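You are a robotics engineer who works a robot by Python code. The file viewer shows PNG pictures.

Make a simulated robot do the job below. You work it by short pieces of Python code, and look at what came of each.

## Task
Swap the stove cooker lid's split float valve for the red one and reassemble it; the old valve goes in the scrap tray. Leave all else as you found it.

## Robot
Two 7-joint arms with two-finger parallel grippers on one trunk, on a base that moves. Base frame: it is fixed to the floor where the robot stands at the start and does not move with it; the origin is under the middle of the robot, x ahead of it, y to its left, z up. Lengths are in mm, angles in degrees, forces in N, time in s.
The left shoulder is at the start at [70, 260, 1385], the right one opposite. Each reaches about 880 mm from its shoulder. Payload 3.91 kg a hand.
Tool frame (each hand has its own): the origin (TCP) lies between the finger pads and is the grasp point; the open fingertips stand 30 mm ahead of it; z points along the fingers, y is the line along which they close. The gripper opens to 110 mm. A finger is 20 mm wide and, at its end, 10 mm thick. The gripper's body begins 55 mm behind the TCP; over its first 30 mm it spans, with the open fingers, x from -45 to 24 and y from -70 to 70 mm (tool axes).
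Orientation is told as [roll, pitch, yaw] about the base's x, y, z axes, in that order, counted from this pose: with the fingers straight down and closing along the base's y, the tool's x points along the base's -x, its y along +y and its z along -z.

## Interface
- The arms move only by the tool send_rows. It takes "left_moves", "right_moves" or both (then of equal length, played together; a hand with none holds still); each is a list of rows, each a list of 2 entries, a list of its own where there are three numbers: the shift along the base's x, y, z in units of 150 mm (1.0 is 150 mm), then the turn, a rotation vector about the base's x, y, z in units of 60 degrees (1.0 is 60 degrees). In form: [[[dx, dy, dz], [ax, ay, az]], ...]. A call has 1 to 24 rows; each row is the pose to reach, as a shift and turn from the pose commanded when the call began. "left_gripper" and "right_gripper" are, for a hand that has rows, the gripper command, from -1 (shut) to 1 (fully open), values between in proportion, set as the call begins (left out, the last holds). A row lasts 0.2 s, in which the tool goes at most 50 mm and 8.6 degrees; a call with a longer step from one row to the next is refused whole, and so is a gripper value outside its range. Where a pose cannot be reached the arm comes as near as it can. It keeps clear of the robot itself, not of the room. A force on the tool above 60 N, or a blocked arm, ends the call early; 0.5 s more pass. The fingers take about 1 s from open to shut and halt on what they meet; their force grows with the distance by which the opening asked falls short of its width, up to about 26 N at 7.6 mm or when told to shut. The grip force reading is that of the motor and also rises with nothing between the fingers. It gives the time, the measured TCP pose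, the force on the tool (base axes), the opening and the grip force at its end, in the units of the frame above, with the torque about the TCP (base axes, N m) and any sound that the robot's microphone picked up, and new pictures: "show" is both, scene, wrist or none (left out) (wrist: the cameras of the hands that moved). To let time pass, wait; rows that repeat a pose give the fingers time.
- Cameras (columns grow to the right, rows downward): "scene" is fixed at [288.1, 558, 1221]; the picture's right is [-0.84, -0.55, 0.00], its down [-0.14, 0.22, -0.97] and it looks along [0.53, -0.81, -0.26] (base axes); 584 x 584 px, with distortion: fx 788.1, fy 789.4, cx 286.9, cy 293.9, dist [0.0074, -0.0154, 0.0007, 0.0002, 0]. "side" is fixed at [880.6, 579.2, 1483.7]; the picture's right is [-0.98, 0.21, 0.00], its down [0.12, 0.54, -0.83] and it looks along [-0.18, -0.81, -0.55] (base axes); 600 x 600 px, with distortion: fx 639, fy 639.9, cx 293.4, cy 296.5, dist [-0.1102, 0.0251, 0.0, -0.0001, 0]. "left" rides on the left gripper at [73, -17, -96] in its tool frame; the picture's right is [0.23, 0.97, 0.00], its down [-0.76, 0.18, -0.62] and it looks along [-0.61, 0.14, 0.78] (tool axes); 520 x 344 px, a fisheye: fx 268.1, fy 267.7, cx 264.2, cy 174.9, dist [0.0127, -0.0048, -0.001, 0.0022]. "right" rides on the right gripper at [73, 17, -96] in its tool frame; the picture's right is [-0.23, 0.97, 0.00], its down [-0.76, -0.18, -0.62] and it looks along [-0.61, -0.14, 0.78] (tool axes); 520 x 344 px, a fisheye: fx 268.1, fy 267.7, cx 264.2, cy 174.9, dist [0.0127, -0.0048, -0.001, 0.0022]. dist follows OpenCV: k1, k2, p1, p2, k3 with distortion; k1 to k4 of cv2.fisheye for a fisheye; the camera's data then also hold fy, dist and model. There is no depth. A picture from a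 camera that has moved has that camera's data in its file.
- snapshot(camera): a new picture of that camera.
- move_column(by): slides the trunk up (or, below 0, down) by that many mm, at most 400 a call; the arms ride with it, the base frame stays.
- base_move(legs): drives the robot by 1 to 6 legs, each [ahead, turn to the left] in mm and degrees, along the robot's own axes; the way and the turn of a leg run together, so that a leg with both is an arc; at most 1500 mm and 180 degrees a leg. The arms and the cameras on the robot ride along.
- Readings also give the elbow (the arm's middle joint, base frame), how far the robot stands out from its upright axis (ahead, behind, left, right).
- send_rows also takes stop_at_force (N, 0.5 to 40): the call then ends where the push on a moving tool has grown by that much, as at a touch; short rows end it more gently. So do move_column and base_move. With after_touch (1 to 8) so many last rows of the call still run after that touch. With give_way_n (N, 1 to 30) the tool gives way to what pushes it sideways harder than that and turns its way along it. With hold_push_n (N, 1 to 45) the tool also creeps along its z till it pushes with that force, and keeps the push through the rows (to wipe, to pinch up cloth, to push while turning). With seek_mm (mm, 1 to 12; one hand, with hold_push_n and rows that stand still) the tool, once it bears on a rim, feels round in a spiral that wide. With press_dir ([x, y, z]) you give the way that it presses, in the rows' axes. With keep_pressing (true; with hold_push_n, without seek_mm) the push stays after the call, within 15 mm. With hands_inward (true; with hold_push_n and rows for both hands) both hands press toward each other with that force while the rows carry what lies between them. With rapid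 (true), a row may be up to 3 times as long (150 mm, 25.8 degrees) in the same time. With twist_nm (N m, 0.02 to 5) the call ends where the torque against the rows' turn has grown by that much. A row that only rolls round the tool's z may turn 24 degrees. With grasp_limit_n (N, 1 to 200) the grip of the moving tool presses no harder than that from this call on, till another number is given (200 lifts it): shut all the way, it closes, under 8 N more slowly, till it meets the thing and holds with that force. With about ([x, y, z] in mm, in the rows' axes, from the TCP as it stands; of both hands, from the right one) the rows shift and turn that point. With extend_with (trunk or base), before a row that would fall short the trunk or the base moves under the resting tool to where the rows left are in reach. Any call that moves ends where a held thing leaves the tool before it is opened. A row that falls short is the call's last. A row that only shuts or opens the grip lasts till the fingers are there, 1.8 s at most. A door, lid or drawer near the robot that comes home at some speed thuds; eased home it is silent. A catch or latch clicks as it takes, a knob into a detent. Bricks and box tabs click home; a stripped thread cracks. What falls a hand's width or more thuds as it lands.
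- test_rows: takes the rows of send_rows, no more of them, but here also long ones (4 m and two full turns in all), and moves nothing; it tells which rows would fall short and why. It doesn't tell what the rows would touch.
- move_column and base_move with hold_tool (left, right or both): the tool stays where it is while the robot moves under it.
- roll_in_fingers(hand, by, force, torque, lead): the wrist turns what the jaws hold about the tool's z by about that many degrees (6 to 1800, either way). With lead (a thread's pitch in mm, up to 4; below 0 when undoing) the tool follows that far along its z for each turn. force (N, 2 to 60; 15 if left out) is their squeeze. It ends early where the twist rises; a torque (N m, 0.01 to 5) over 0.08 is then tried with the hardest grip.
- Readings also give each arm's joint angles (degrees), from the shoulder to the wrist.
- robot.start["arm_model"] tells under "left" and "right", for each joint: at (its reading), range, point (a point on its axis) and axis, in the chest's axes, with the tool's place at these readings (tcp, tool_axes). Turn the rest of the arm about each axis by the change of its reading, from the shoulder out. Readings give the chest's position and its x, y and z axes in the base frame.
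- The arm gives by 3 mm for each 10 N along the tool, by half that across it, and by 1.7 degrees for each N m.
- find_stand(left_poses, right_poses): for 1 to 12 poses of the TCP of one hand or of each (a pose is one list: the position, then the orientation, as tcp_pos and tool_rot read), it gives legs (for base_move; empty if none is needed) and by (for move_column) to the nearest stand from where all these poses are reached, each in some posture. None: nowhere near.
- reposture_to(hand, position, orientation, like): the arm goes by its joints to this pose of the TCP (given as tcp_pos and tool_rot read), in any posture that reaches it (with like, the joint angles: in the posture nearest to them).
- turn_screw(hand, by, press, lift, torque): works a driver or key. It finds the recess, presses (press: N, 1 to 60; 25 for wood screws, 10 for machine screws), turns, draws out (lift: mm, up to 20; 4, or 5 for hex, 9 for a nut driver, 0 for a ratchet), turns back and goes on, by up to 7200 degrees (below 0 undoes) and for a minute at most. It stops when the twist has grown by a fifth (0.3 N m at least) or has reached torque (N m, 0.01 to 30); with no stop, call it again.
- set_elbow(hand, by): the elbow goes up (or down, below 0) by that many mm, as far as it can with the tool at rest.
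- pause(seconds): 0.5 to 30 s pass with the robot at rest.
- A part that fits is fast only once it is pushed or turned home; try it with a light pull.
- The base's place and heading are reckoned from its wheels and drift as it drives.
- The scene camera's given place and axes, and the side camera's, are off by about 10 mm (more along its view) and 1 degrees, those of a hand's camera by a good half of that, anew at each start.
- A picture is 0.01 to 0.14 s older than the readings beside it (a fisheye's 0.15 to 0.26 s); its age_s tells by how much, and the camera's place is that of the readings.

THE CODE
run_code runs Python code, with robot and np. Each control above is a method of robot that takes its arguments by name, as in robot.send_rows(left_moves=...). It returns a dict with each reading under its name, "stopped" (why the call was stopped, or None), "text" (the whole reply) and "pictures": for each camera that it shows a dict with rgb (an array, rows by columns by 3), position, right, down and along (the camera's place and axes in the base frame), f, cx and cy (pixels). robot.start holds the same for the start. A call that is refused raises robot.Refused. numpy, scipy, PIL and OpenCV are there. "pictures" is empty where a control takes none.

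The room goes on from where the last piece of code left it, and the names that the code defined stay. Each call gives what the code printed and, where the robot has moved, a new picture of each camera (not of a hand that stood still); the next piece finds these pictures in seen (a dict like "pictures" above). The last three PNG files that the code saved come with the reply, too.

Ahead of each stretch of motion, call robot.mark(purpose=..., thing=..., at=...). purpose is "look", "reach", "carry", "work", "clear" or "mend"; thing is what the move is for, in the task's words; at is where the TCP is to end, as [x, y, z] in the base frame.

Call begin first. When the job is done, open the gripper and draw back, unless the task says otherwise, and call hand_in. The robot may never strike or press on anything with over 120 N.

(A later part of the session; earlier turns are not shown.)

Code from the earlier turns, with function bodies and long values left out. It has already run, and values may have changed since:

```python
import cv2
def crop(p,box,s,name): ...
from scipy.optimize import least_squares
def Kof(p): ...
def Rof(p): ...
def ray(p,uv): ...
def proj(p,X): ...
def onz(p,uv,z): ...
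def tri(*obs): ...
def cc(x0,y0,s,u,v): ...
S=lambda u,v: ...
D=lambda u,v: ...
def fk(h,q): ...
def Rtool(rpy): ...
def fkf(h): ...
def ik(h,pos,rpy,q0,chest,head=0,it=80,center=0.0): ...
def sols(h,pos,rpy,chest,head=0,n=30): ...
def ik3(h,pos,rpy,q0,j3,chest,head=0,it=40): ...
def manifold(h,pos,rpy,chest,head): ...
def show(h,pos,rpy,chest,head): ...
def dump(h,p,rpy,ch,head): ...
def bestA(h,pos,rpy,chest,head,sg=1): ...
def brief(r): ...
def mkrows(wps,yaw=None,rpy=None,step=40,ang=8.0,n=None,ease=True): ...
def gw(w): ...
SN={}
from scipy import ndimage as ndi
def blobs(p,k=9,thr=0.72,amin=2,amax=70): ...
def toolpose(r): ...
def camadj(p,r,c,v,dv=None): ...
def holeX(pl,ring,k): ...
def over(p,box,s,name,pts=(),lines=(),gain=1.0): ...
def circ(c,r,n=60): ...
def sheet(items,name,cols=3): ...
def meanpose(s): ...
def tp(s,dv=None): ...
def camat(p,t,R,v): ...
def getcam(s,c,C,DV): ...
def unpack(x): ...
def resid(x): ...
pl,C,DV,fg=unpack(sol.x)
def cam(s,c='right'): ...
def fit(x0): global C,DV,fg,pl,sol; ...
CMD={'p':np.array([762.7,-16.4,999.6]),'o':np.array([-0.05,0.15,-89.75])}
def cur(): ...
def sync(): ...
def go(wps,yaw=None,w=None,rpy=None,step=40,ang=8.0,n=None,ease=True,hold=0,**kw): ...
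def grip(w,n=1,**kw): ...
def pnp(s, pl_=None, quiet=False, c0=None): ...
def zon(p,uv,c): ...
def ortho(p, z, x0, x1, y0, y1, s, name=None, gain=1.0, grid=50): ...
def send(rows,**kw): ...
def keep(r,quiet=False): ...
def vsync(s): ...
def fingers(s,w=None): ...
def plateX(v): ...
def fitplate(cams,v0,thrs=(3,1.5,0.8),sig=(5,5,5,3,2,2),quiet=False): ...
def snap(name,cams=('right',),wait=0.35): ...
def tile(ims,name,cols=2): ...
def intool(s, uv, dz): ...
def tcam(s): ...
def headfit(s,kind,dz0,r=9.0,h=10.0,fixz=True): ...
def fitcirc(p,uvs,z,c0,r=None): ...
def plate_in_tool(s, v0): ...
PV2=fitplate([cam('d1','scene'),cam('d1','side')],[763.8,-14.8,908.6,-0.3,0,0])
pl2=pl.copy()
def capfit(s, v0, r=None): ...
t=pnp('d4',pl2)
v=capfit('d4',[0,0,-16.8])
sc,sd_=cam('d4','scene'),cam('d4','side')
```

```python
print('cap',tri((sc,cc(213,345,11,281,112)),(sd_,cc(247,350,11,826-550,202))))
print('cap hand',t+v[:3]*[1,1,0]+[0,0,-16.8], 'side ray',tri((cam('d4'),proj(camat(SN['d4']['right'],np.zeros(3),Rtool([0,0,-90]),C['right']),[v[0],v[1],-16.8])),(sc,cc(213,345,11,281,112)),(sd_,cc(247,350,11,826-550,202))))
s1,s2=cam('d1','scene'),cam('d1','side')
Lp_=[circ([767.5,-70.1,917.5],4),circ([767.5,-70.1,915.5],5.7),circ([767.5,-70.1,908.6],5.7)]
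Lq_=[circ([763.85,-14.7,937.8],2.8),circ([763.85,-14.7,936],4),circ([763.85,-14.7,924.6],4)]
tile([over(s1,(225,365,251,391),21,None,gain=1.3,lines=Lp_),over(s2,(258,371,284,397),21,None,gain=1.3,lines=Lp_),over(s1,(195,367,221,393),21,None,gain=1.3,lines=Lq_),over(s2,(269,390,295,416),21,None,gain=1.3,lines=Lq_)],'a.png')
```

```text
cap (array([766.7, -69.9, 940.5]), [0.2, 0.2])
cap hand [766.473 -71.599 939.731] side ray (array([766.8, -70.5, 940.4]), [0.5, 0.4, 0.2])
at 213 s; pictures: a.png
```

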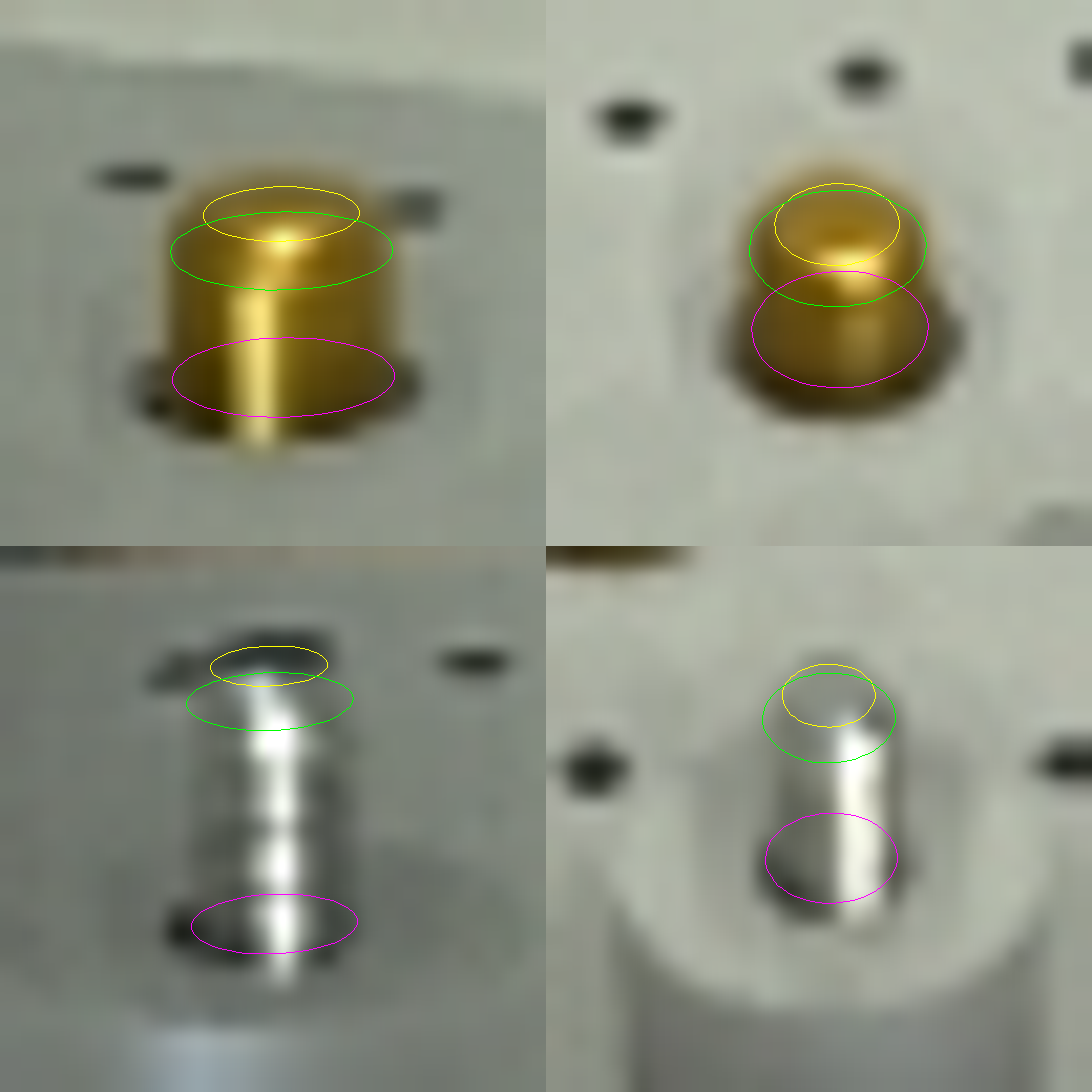

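```python
robot.mark(purpose='work',thing='vent cap (press home)',at=[767.6,-69.4,941])
rows=[[[0.55/150,0.45/150,-dz/150],[0,0,0]] for dz in (1.5,3,5,7,9,11,13,14.5,16,17.5,19,20.5,22)]
send(rows,stop_at_force=18)
snap('d5',('right','scene','side'),0)
t=pnp('d5',pl2); v=capfit('d5',[0,-1,-16.3])
sc,sd_=cam('d5','scene'),cam('d5','side')
Lc=[circ([767.5,-70.1,925.1],6.55),circ([767.5,-70.1,909],12)]
tile([over(sc,(213,345,263,395),11,None,gain=1.5,lines=Lc),over(sd_,(247,350,297,400),11,None,gain=1.5,lines=Lc)],'a.png')
```

```text
t 215.6 pos [767.8, -66.7, 941.2] rot [0.6, -0.1, -89.8] F [2.0, -2.8, 17.3] T [-0.07, -0.02, 0.04] w 23.7 g 26.1 q [90, 3, 116, 115, 66, -11, -73]
   | heard: snap
   CMD [768.15 -69.35 934.  ] [  0.    0.  -90.3]
d5 n 24 rms 0.13 tcp [767.35 -68.73 941.52] [  0.38  -0.04 -89.87]
d5 8 xy [ 0.19 -2.5 ] r 7.327 res 3.61
at 216 s; pictures: scene, right, side, a.png
```

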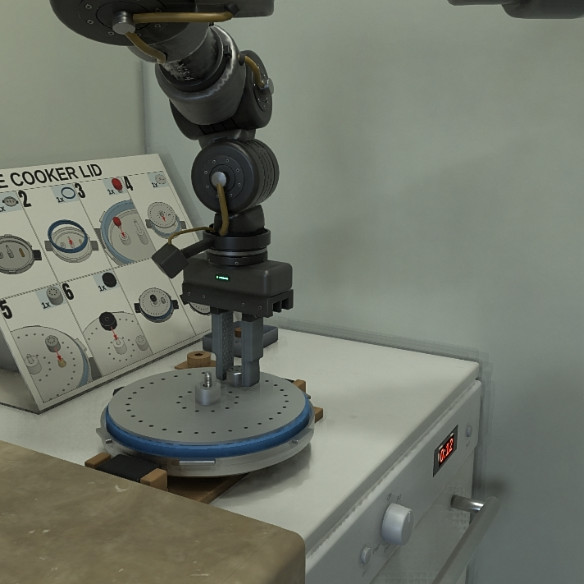

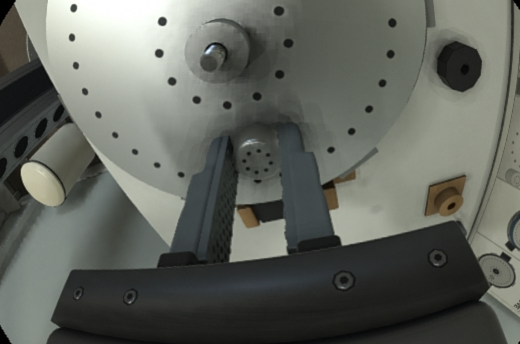

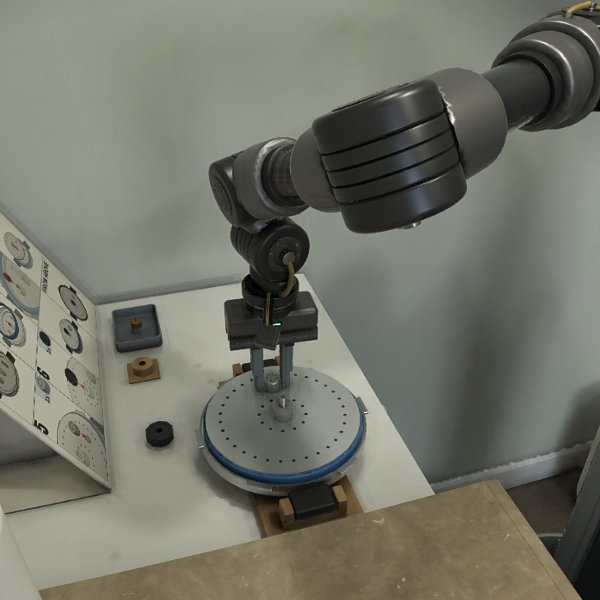

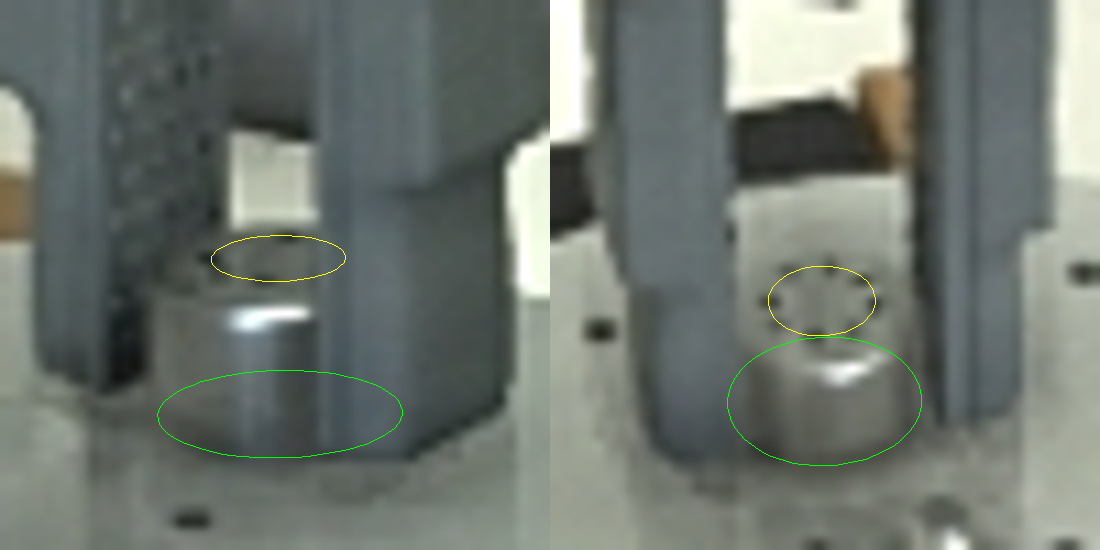

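```python
go([CMD['p']+[-0.2,0.2,7.9]],n=3,hold=2)
```

```text
t 216.7 pos [768.1, -66.6, 940.9] rot [0.2, 0.0, -89.7] F [-2.6, -1.6, -3.1] T [-0.01, -0.06, 0.05] w 23.7 g 26.2 q [90, 3, 116, 115, 66, -11, -74]
   | left_mean force: [0.12, -0.07, -0.08]
   | right_mean force: [-2.49, -1.36, -2.29]
   CMD [767.95 -69.15 941.9 ] [  0.    0.  -90.3]
at 217 s; pictures: scene, side
```

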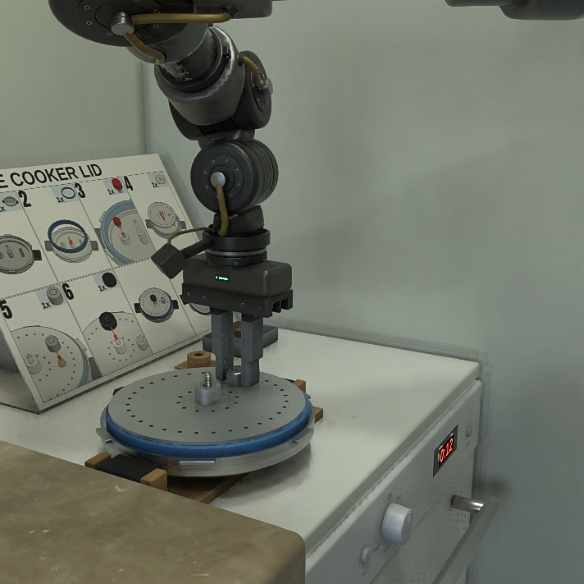

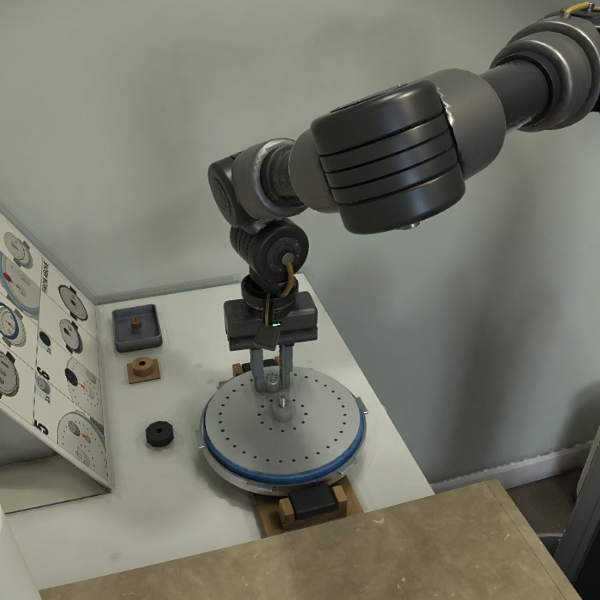

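```python
robot.mark(purpose='clear',thing='vent cap',at=[768,-69,968])
grip(48)
robot.mark(purpose='reach',thing='lid knob',at=[925,-60,882.6])
go([[768,-69.2,962],[800,-67,975],[885,-61,965],[924,-59.6,925],[924.6,-59.6,903]],step=28,hold=3)
snap('n1',('right','scene','side'),0)
sc,sd_=cam('n1','scene'),cam('n1','side')
PV2=fitplate([sc,sd_],PV2); pl2=pl.copy(); pl2[:3]=PV2[:3]; pl2[5:7]+=PV2[3]
def bcam(s): return camat(SN[s]['right'],np.zeros(3),Rtool([0,0,-90]),C['right'])
def deca(c,r,a0):
    a=np.radians(a0+36*np.arange(11)); return np.c_[c[0]+r*np.cos(a),c[1]+r*np.sin(a),c[2]+0*a]
from scipy.spatial import ConvexHull
def knobfit(s,v0,r=18.9,h=12.0,quiet=False):
    # silhouette fit of the decagon prism: v = x,y,ztop,phase ; only the near and far outline, away from the fingers
    p=bcam(s); g=cv2.GaussianBlur(p['rgb'].astype(np.float32).mean(2),(0,0),0.5); v=np.array(v0,float); v0=v.copy()
    def outline(v):
        T=deca(v[:3],r,v[3]); B=deca(v[:3]-[0,0,h],r,v[3]); pts=[]
        for i in range(10):
            m=np.radians(v[3]+36*i+18); nrm=np.array([np.cos(m),np.sin(m),0]); vis=np.dot(nrm,p['position']-T[i])>0
            E=B if vis else T
            if abs(np.sin(m))<0.3: continue
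            for u in (0.25,0.5,0.75): pts.append((E[i]*(1-u)+E[i+1]*u,nrm))
        return pts
    for it,L in enumerate((6,3,2)):
        o=outline(v); idx=[];tg=[];ns=[]
        for k,(X,nrm) in enumerate(o):
            a=proj(p,X); n=proj(p,X+nrm)-a; n/=np.linalg.norm(n); ss=np.linspace(-L,L,41)
            pr=ndi.map_coordinates(g,[a[1]+ss*n[1],a[0]+ss*n[0]],order=1); gr=np.gradient(pr); j=gr.argmax()
            if 0<j<40 and pr.max()-pr.min()>12:
                w=np.clip(gr-0.5*gr[j],0,None); idx.append(k); tg.append(a+n*(w*ss).sum()/w.sum()); ns.append(n)
        tg=np.array(tg);ns=np.array(ns)
        def f(v):
            o=outline(v)
            return np.r_[((proj(p,[o[k][0] for k in idx])-tg)*ns).sum(1)/0.25,(v-v0)/[5,5,0.7,10]]
        so=least_squares(f,v,loss='soft_l1'); v=so.x
    if not quiet: print(s,'knob',v.round(2),len(idx),'rms',np.sqrt(np.mean(so.fun[:-4]**2)).round(2)*.25)
    return v
for s_,z in (('s4',-15),('s6',-14.5),('k1',-14.5),('k2',-14.8)): knobfit(s_,[0,0,z,18])
K=knobfit('n1',[0,0,-35.3,18])
over(bcam('n1'),(205,80,315,190),8,'a.png',gain=1.8,lines=[deca(K[:3],18.9,K[3]),deca(K[:3]-[0,0,12],18.9,K[3])])
Lc=[circ([767.5,-70.1,925.1],6.55),circ([767.5,-70.1,909],12)]
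s0_=cam('c1','scene')
tile([over(sc,(213,345,263,395),11,None,gain=1.5,lines=Lc),over(s0_,(213,345,263,395),11,None,gain=1.5,lines=Lc)],'b.png')
```

```text
t 217.6 pos [767.7, -66.0, 942.0] rot [-0.1, 0.3, -89.7] F [0.2, 0.3, 0.1] T [0.0, 0.0, -0.02] w 47.8 g 0.1 q [90, 3, 116, 115, 67, -11, -74]
   | left_mean force: [-0.11, -0.13, 0.11]
   | right_mean force: [-0.83, -0.61, -1.01]
   CMD [767.95 -69.15 941.9 ] [  0.    0.  -90.3]
t 220.5 pos [923.1, -56.1, 904.0] rot [-0.2, 0.3, -89.7] F [0.4, -0.5, -0.2] T [-0.03, 0.02, -0.01] w 47.8 g 0.1 q [85, 16, 120, 69, 62, 5, -46]
   | left_mean force: [-0.01, 0.01, -0.16]
   | right_mean force: [0.32, -0.07, -0.08]
   CMD [924.6 -59.6 903. ] [  0.    0.  -90.3]
plate [764.28 -14.27 908.59  -0.35   0.01  -0.01] n [39, 42] rms 0.07
s4 knob [  0.09   0.61 -14.24  18.87] 24 rms 0.2475
s6 knob [  0.37   0.22 -14.68  16.88] 23 rms 0.3025
k1 knob [  0.34   0.5  -14.35  18.46] 23 rms 0.2575
k2 knob [  1.09   0.96 -14.47  18.36] 24 rms 0.2525
n1 knob [ -0.24  -1.97 -34.5   17.66] 24 rms 0.2775
at 221 s; pictures: scene, right, side, a.png, b.png
```

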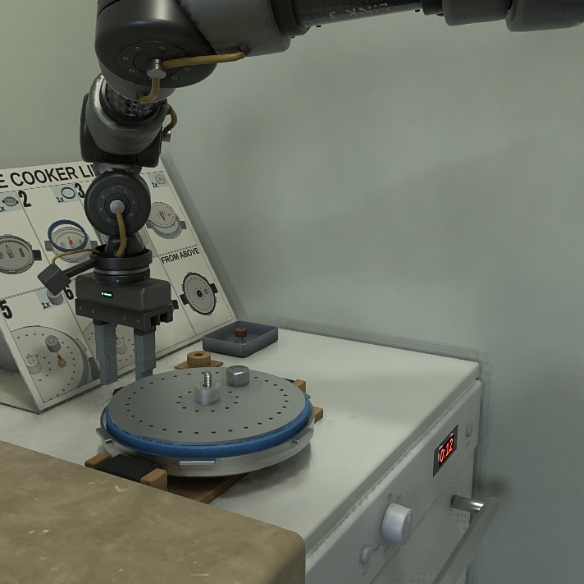

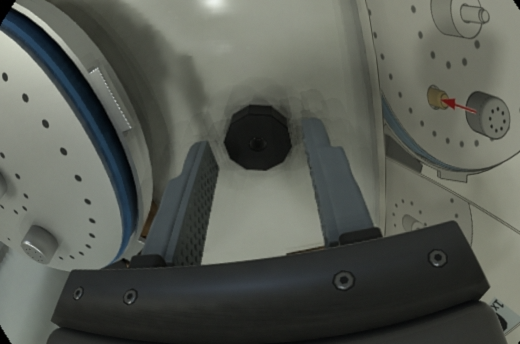

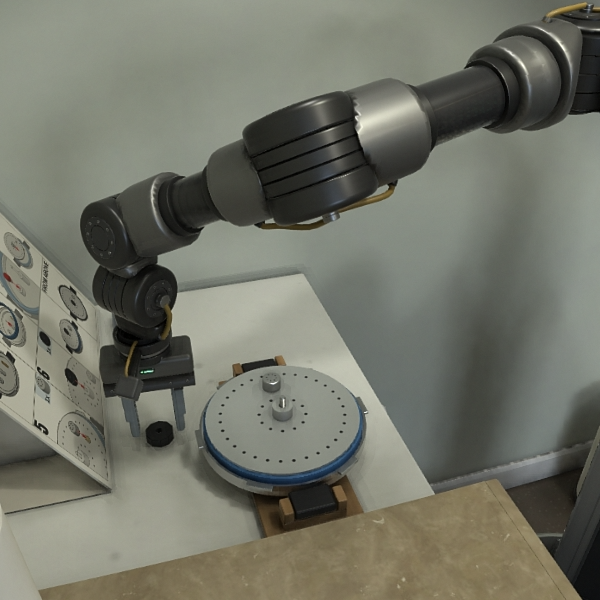

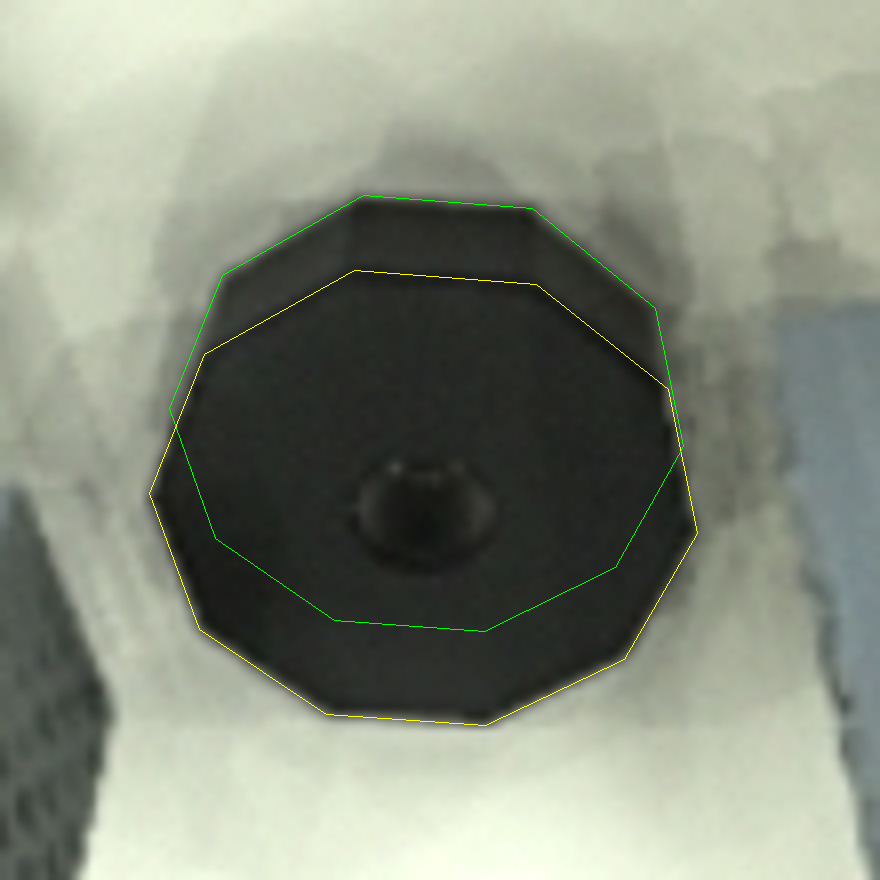

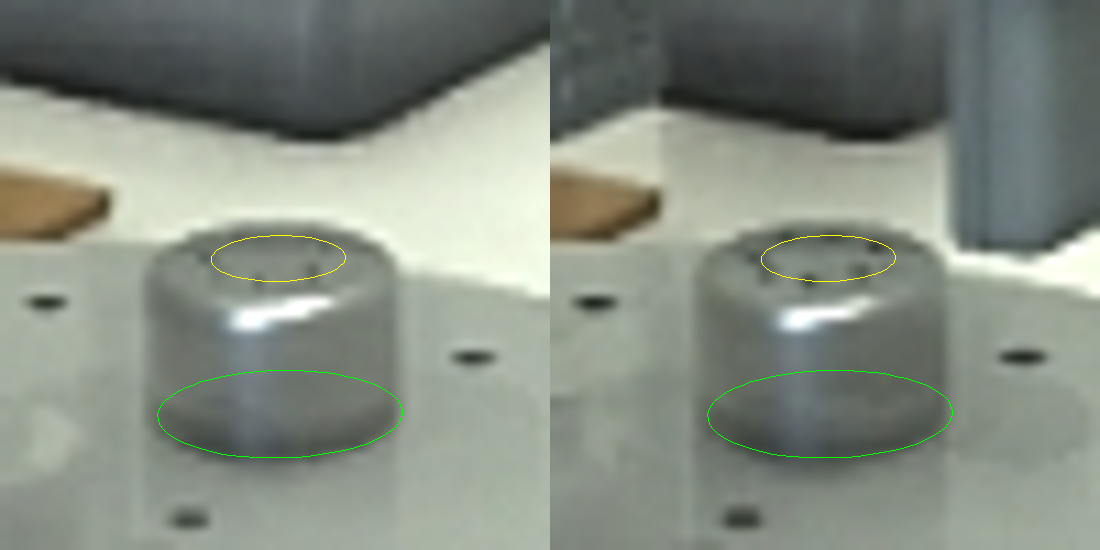

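```python
CMD['o']=np.array([-0.15,0.28,-89.8])
go([CMD['p']+[-0.2,-1.7,-20]],yaw=-90,n=5,w=44,hold=3)
snap('n2',('right',),0); print(tp('n2')[0]); K=knobfit('n2',[0,0,-14.6,18])
```

```text
t 222.2 pos [923.6, -60.3, 884.0] rot [0.2, 0.0, -90.2] F [-0.6, 0.1, 0.4] T [0.03, -0.01, -0.02] w 43.8 g 0.0 q [83, 17, 121, 67, 61, 4, -45]
   | left_mean force: [0.04, -0.36, 0.12]
   | right_mean force: [0.35, -0.13, -0.25]
   CMD [924.4 -61.3 883. ] [  0.   0. -90.]
[924.124 -60.144 884.703]
n2 knob [ -0.03   1.04 -15.7   18.5 ] 23 rms 0.225
at 222 s; pictures: scene, right, side
```

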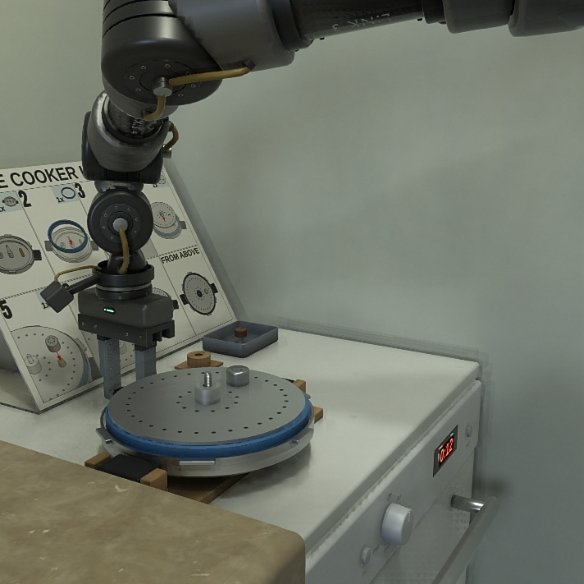

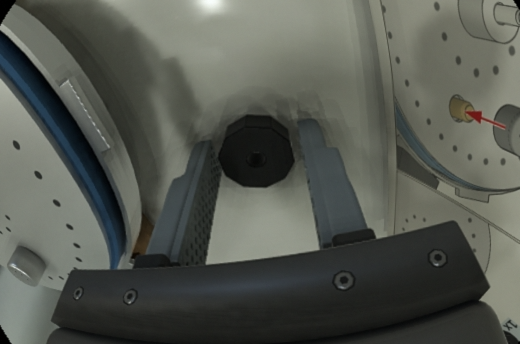

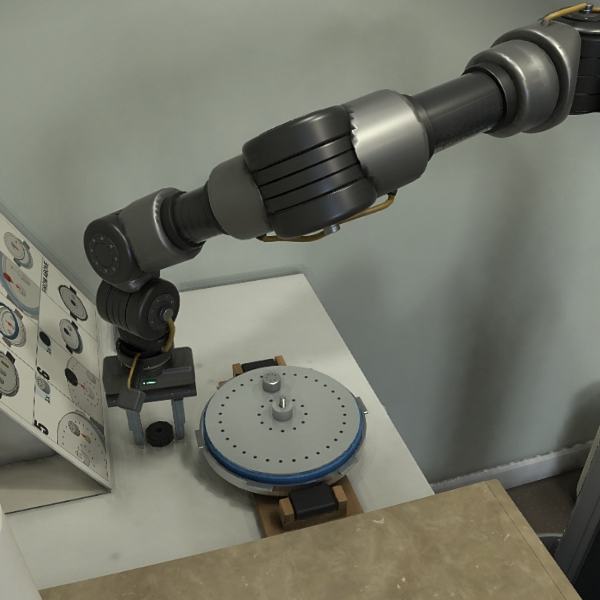

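```python
go([CMD['p']+[0,0.7,-0.8]],n=1,w=0,hold=4)
snap('n3',('right',),0); K=knobfit('n3',[0,0.3,-14.9,18])
robot.mark(purpose='carry',thing='lid knob',at=[763.85,-14.7,976])
CMD['o']=np.array([0.1,0.0,-90.1])
rows=mkrows([[924,-60.5,925],[890,-50,975],[800,-24,990],[765,-15,983],[763.85,-14.7,976]],yaw=-10,step=26); rows+=[rows[-1]]*3
tr=robot.test_rows(right_moves=rows)['text']; print(tr)
if 'every row is in reach' in tr:
    send(rows)
    snap('n4',('right','scene','side'),0); t=pnp('n4',pl2); K=knobfit('n4',K)
    t,R=tp('n4',DV['n4']); Rb=R@Rtool([0,0,-90]).T
    print('knob top',t+Rb@K[:3],'bottom',t+Rb@(K[:3]-[0,0,18]))
    sc,sd_=cam('n4','scene'),cam('n4','side')
    kt=t+Rb@K[:3]
    tile([over(sc,(178,335,238,395),10,None,gain=1.8,lines=[circ(kt,4.7),circ([763.85,-14.7,937.8],2.8)]),over(sd_,(252,360,312,420),10,None,gain=1.8,lines=[circ(kt,4.7),circ([763.85,-14.7,937.8],2.8)])],'a.png')
```

```text
t 223.3 pos [923.1, -58.1, 885.2] rot [0.2, 0.0, -90.2] F [1.1, -0.4, 0.9] T [-0.02, -0.03, -0.04] w 36.6 g 25.7 q [83, 17, 121, 67, 61, 4, -45]
   | left_mean force: [-0.1, 0.0, -0.11]
   | right_mean force: [0.4, -0.1, 1.13]
   CMD [924.4 -60.6 882.2] [  0.   0. -90.]
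n3 knob [  0.35   0.46 -15.51  18.15] 23 rms 0.185
every row is in reach
t 226.6 pos [764.2, -13.6, 976.4] rot [0.1, 0.0, -10.3] F [0.3, -0.7, 0.5] T [-0.01, -0.01, 0.02] w 36.6 g 25.6 q [94, -6, 112, 118, 69, -7, -147]
   | left_mean force: [0.12, -0.15, -0.25]
   | right_mean force: [0.01, 0.17, -0.36]
   CMD [763.85 -14.7  976.  ] [  0.   0. -10.]
n4 n 26 rms 0.06 tcp [764.93 -14.71 974.8 ] [ -0.07  -0.08 -10.38]
n4 knob [  0.32  -0.02 -16.02  17.14] 24 rms 0.3275
knob top [765.029 -14.425 958.781] bottom [765.05  -14.45  940.781]
at 227 s; pictures: scene, right, side, a.png
```

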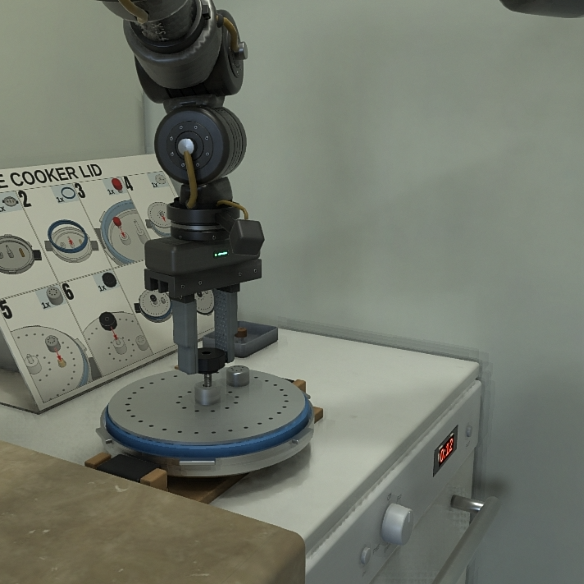

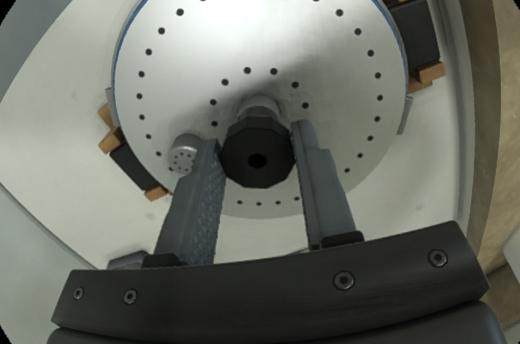

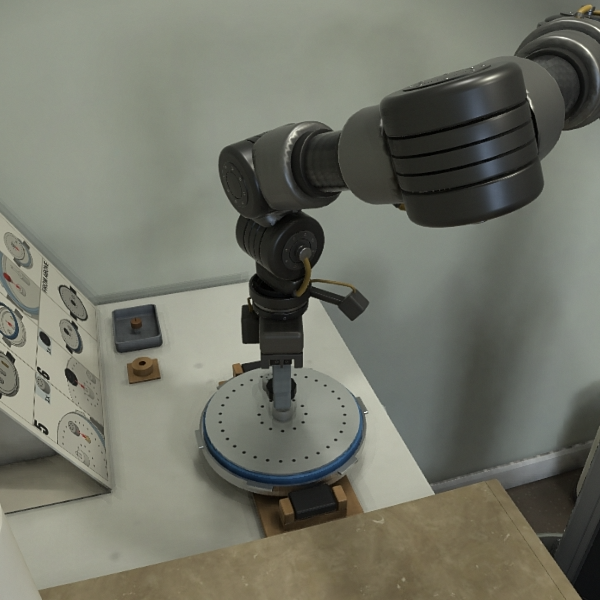

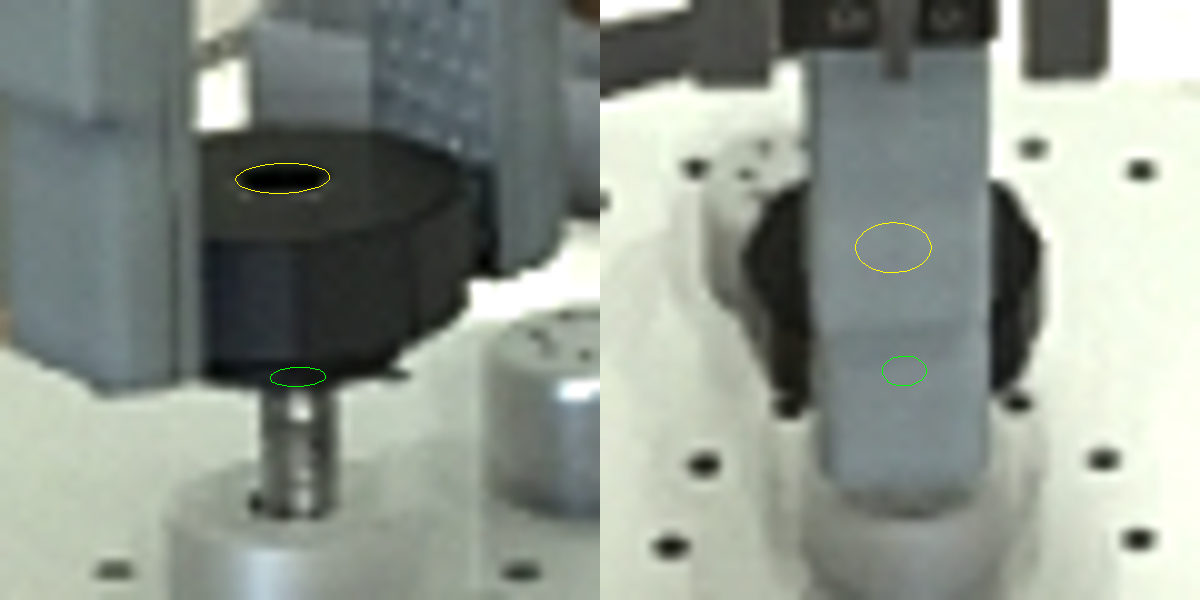

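```python
robot.mark(purpose='work',thing='lid knob (screw on)',at=[763.8,-14.6,964])
rows=[[[-1.05/150,-0.2/150,-dz/150],[0,0,0]] for dz in (0.8,2,3.5,5,6.5,8,9.5,11,12.5,14,15.5)]
send(rows,stop_at_force=4)
snap('n5',('right','scene','side'),0); t=pnp('n5',pl2); K=knobfit('n5',K)
t,R=tp('n5',DV['n5']); Rb=R@Rtool([0,0,-90]).T; kt=t+Rb@K[:3]; print('knob top',kt)
sc=cam('n5','scene')
over(sc,(178,345,238,405),14,'a.png',gain=1.8,lines=[circ(kt,4.7)])
```

```text
t 229.2 pos [761.7, -12.2, 964.9] rot [0.0, -0.1, -9.8] F [-1.4, -0.4, -3.1] T [0.1, 0.04, -0.03] w 36.6 g 25.8 q [92, -6, 113, 117, 68, -8, -147]
   | stopped in row 10 (right hand): the force on the tool changed by as much as was asked; the commanded pose now lies on the row's line, as far along as the tool got
   CMD [762.8 -14.9 964.9] [  0.   0. -10.]
n5 n 26 rms 0.1 tcp [763.13 -14.58 964.08] [-0.05 -0.12 -9.83]
n5 knob [  0.31   0.07 -15.93  17.72] 24 rms 0.3025
knob top [763.153 -14.284 948.148]
at 229 s; pictures: scene, right, side, a.png
```

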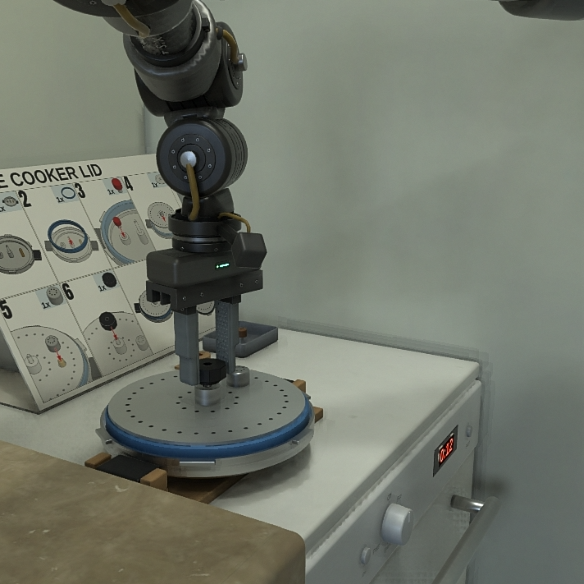

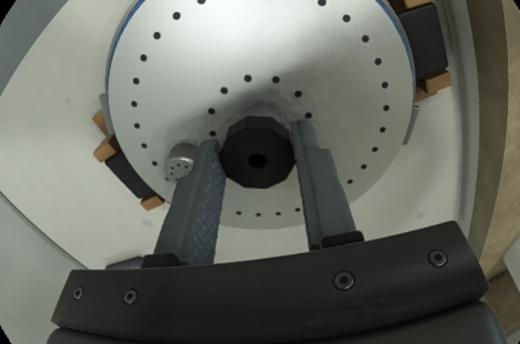

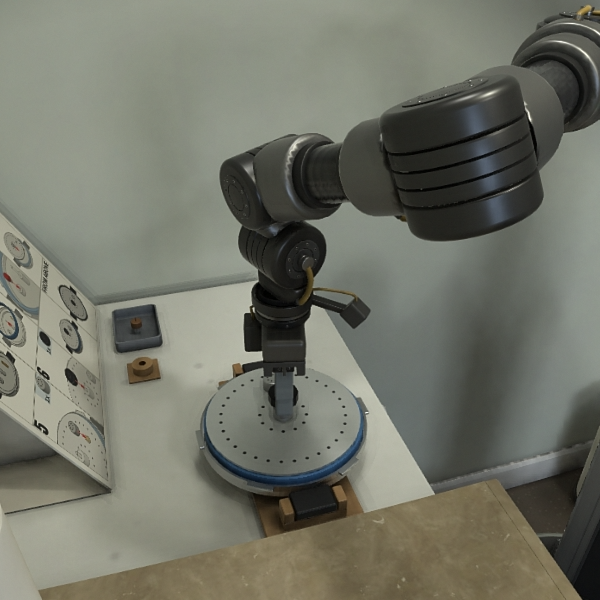

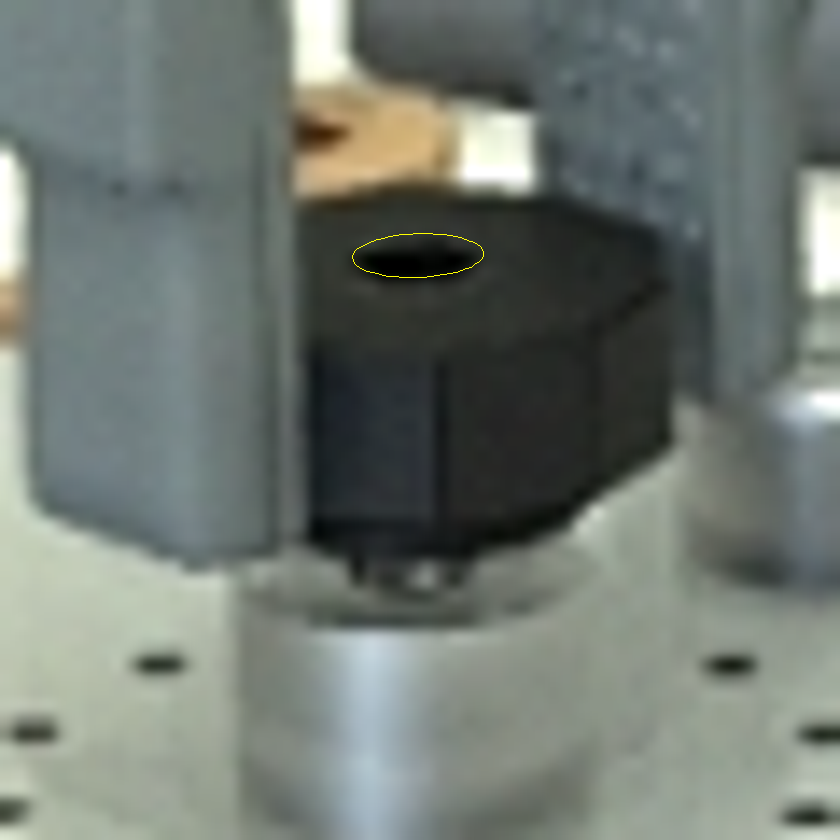

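```python
def roll(deg,dz=0.0,dxy=(0,0),pre=0.0,stepdeg=18,**kw):
    # deg>0 = clockwise from above
    n=int(np.ceil(abs(deg)/stepdeg)); rows=[]
    for i in range(1,n+1):
        u=i/n; k=min(1,i/2)
        rows.append([[dxy[0]*k/150,dxy[1]*k/150,(dz*u+pre*k)/150],[0,0,-deg*u/60]])
    return send(rows,**kw)
try:
    roll(288,dz=-1.2,pre=-1.5,dxy=(0.3,0),twist_nm=0.35)
except robot.Refused as e: print('refused',e)
snap('n6',('right','scene','side'),0)
sc=cam('n6','scene')
over(sc,(178,345,238,405),14,'a.png',gain=1.8,lines=[circ([763.7,-14.5,947.9],4.7),circ([763.7,-14.5,942.5],4.7)])
```

```text
t 232.7 pos [762.2, -13.6, 963.5] rot [0.0, -0.1, 62.2] F [-0.1, 0.0, 0.1] T [0.02, 0.0, 0.05] w 36.6 g 25.9 q [103, 0, 128, 118, 50, -5, 138]
   CMD [763.1 -14.9 962.2] [ 0.  0. 62.]
at 233 s; pictures: scene, right, side, a.png
```

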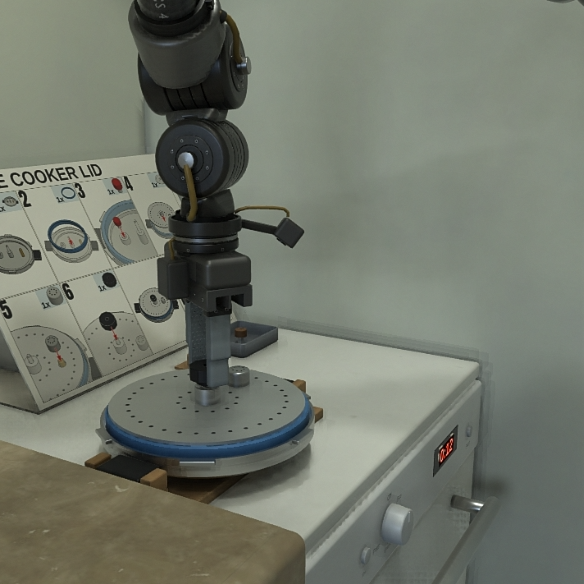

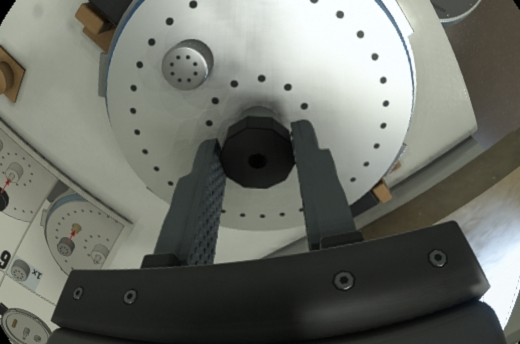

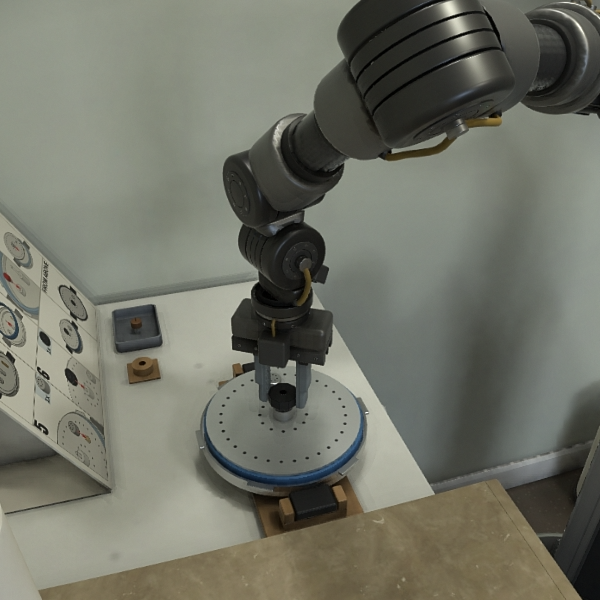

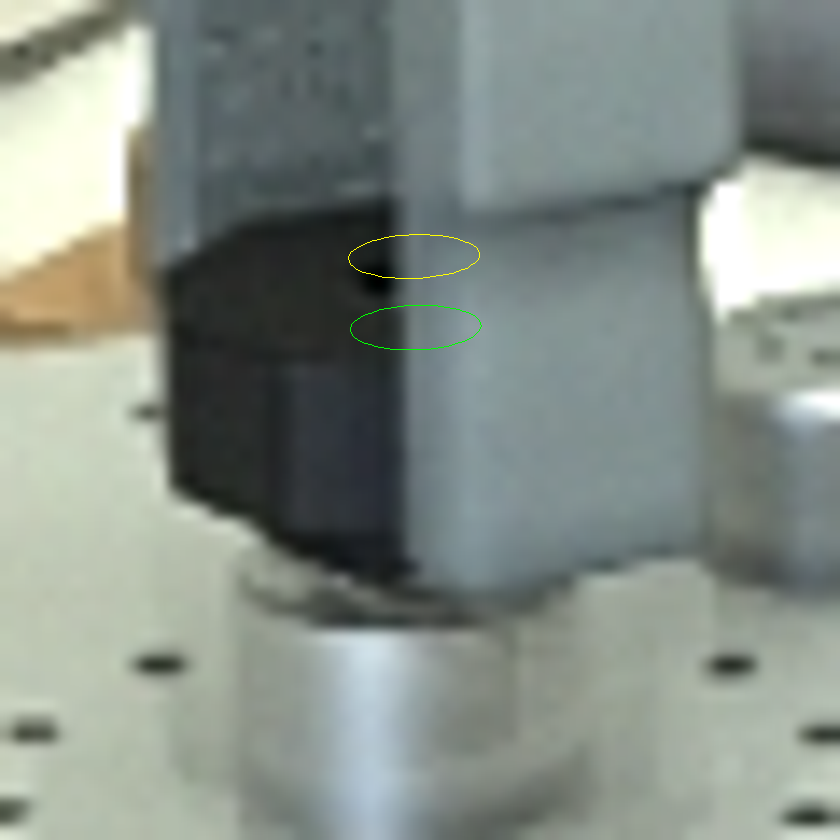

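```python
def stroke(deg=288,back=288,stepdeg=18,tw=0.3):
    grip(46); roll(-back,stepdeg=24); grip(0)
    return roll(deg,dz=-1.5*deg/360,stepdeg=stepdeg,twist_nm=tw)
robot.mark(purpose='work',thing='lid knob (screw on)',at=[763.8,-14.6,959])
for i in range(2):
    r=stroke()
    if r['stopped']: break
snap('n7',('right','scene','side'),0); t=pnp('n7',pl2); K=knobfit('n7',K)
t,R=tp('n7',DV['n7']); Rb=R@Rtool([0,0,-90]).T; kt=t+Rb@K[:3]; print('knob top',kt)
sc=cam('n7','scene')
over(sc,(178,345,238,405),14,'a.png',gain=1.8,lines=[circ([763.7,-14.5,947.9],4.7),circ([763.7,-14.5,942.5],4.7)])
```

```text
t 233.3 pos [761.5, -12.8, 962.6] rot [0.0, 0.0, 62.2] F [0.0, -0.7, 0.3] T [0.0, -0.02, -0.02] w 45.9 g 0.0 q [102, 0, 128, 118, 50, -5, 139]
   | left_mean force: [0.24, -0.05, 0.03]
   | right_mean force: [-0.15, -0.34, 0.79]
   CMD [763.1 -14.9 962.2] [ 0.  0. 62.]
t 236.2 pos [762.0, -12.2, 962.6] rot [0.0, -0.3, -9.7] F [0.7, 1.2, 0.2] T [-0.03, 0.0, 0.01] w 45.9 g 0.1 q [91, -6, 114, 116, 68, -9, -146]
   CMD [763.1 -14.9 962.2] [  0.   0. -10.]
t 237.1 pos [762.3, -11.8, 962.7] rot [0.0, -0.2, -9.8] F [1.7, 1.6, 1.2] T [0.04, -0.01, -0.01] w 37.0 g 26.0 q [91, -6, 114, 116, 68, -9, -146]
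   | left_mean force: [-0.11, -0.3, 0.12]
   | right_mean force: [1.53, 0.41, 0.7]
   CMD [763.1 -14.9 962.2] [  0.   0. -10.]
t 240.8 pos [762.4, -12.8, 960.1] rot [0.1, -0.2, 62.0] F [2.9, 1.0, -0.1] T [0.02, 0.06, -0.01] w 37.0 g 25.9 q [103, 0, 129, 118, 50, -6, 138]
   CMD [763.1 -14.9 961. ] [ 0.  0. 62.]
t 241.3 pos [761.6, -12.7, 961.0] rot [0.1, -0.2, 61.8] F [-0.4, -0.2, 0.2] T [0.01, -0.03, -0.02] w 46.1 g 0.2 q [103, 0, 129, 118, 50, -6, 138]
   | left_mean force: [-0.17, 0.14, -0.1]
   | right_mean force: [1.3, 0.19, 0.57]
   CMD [763.1 -14.9 961. ] [ 0.  0. 62.]
t 244.2 pos [762.0, -12.8, 960.4] rot [0.2, -0.3, -9.8] F [0.7, -0.7, -0.1] T [0.0, 0.01, -0.01] w 46.1 g 0.0 q [92, -6, 113, 117, 68, -9, -147]
   CMD [763.1 -14.9 961. ] [  0.   0. -10.]
t 245.1 pos [761.5, -12.5, 960.3] rot [0.2, 0.0, -9.8] F [-1.7, 1.3, 0.6] T [0.14, -0.05, 0.02] w 36.8 g 26.1 q [92, -6, 113, 116, 69, -9, -146]
   | left_mean force: [0.24, -0.18, -0.2]
   | right_mean force: [-1.27, 0.82, 0.13]
   CMD [763.1 -14.9 961. ] [  0.   0. -10.]
t 248.8 pos [761.9, -12.6, 959.5] rot [0.1, 0.0, 61.9] F [-0.8, -2.7, -0.3] T [-0.03, -0.03, 0.05] w 36.8 g 26.0 q [100, 0, 128, 117, 52, -6, 140]
   CMD [763.1 -14.9 959.8] [ 0.  0. 62.]
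n7 n 28 rms 0.09 tcp [763.74 -15.01 958.78] [ 0.18  0.02 63.43]
n7 knob [  0.3    0.31 -13.63  17.84] 24 rms 0.375
knob top [763.295 -15.137 945.143]
at 249 s; pictures: scene, right, side, a.png
```

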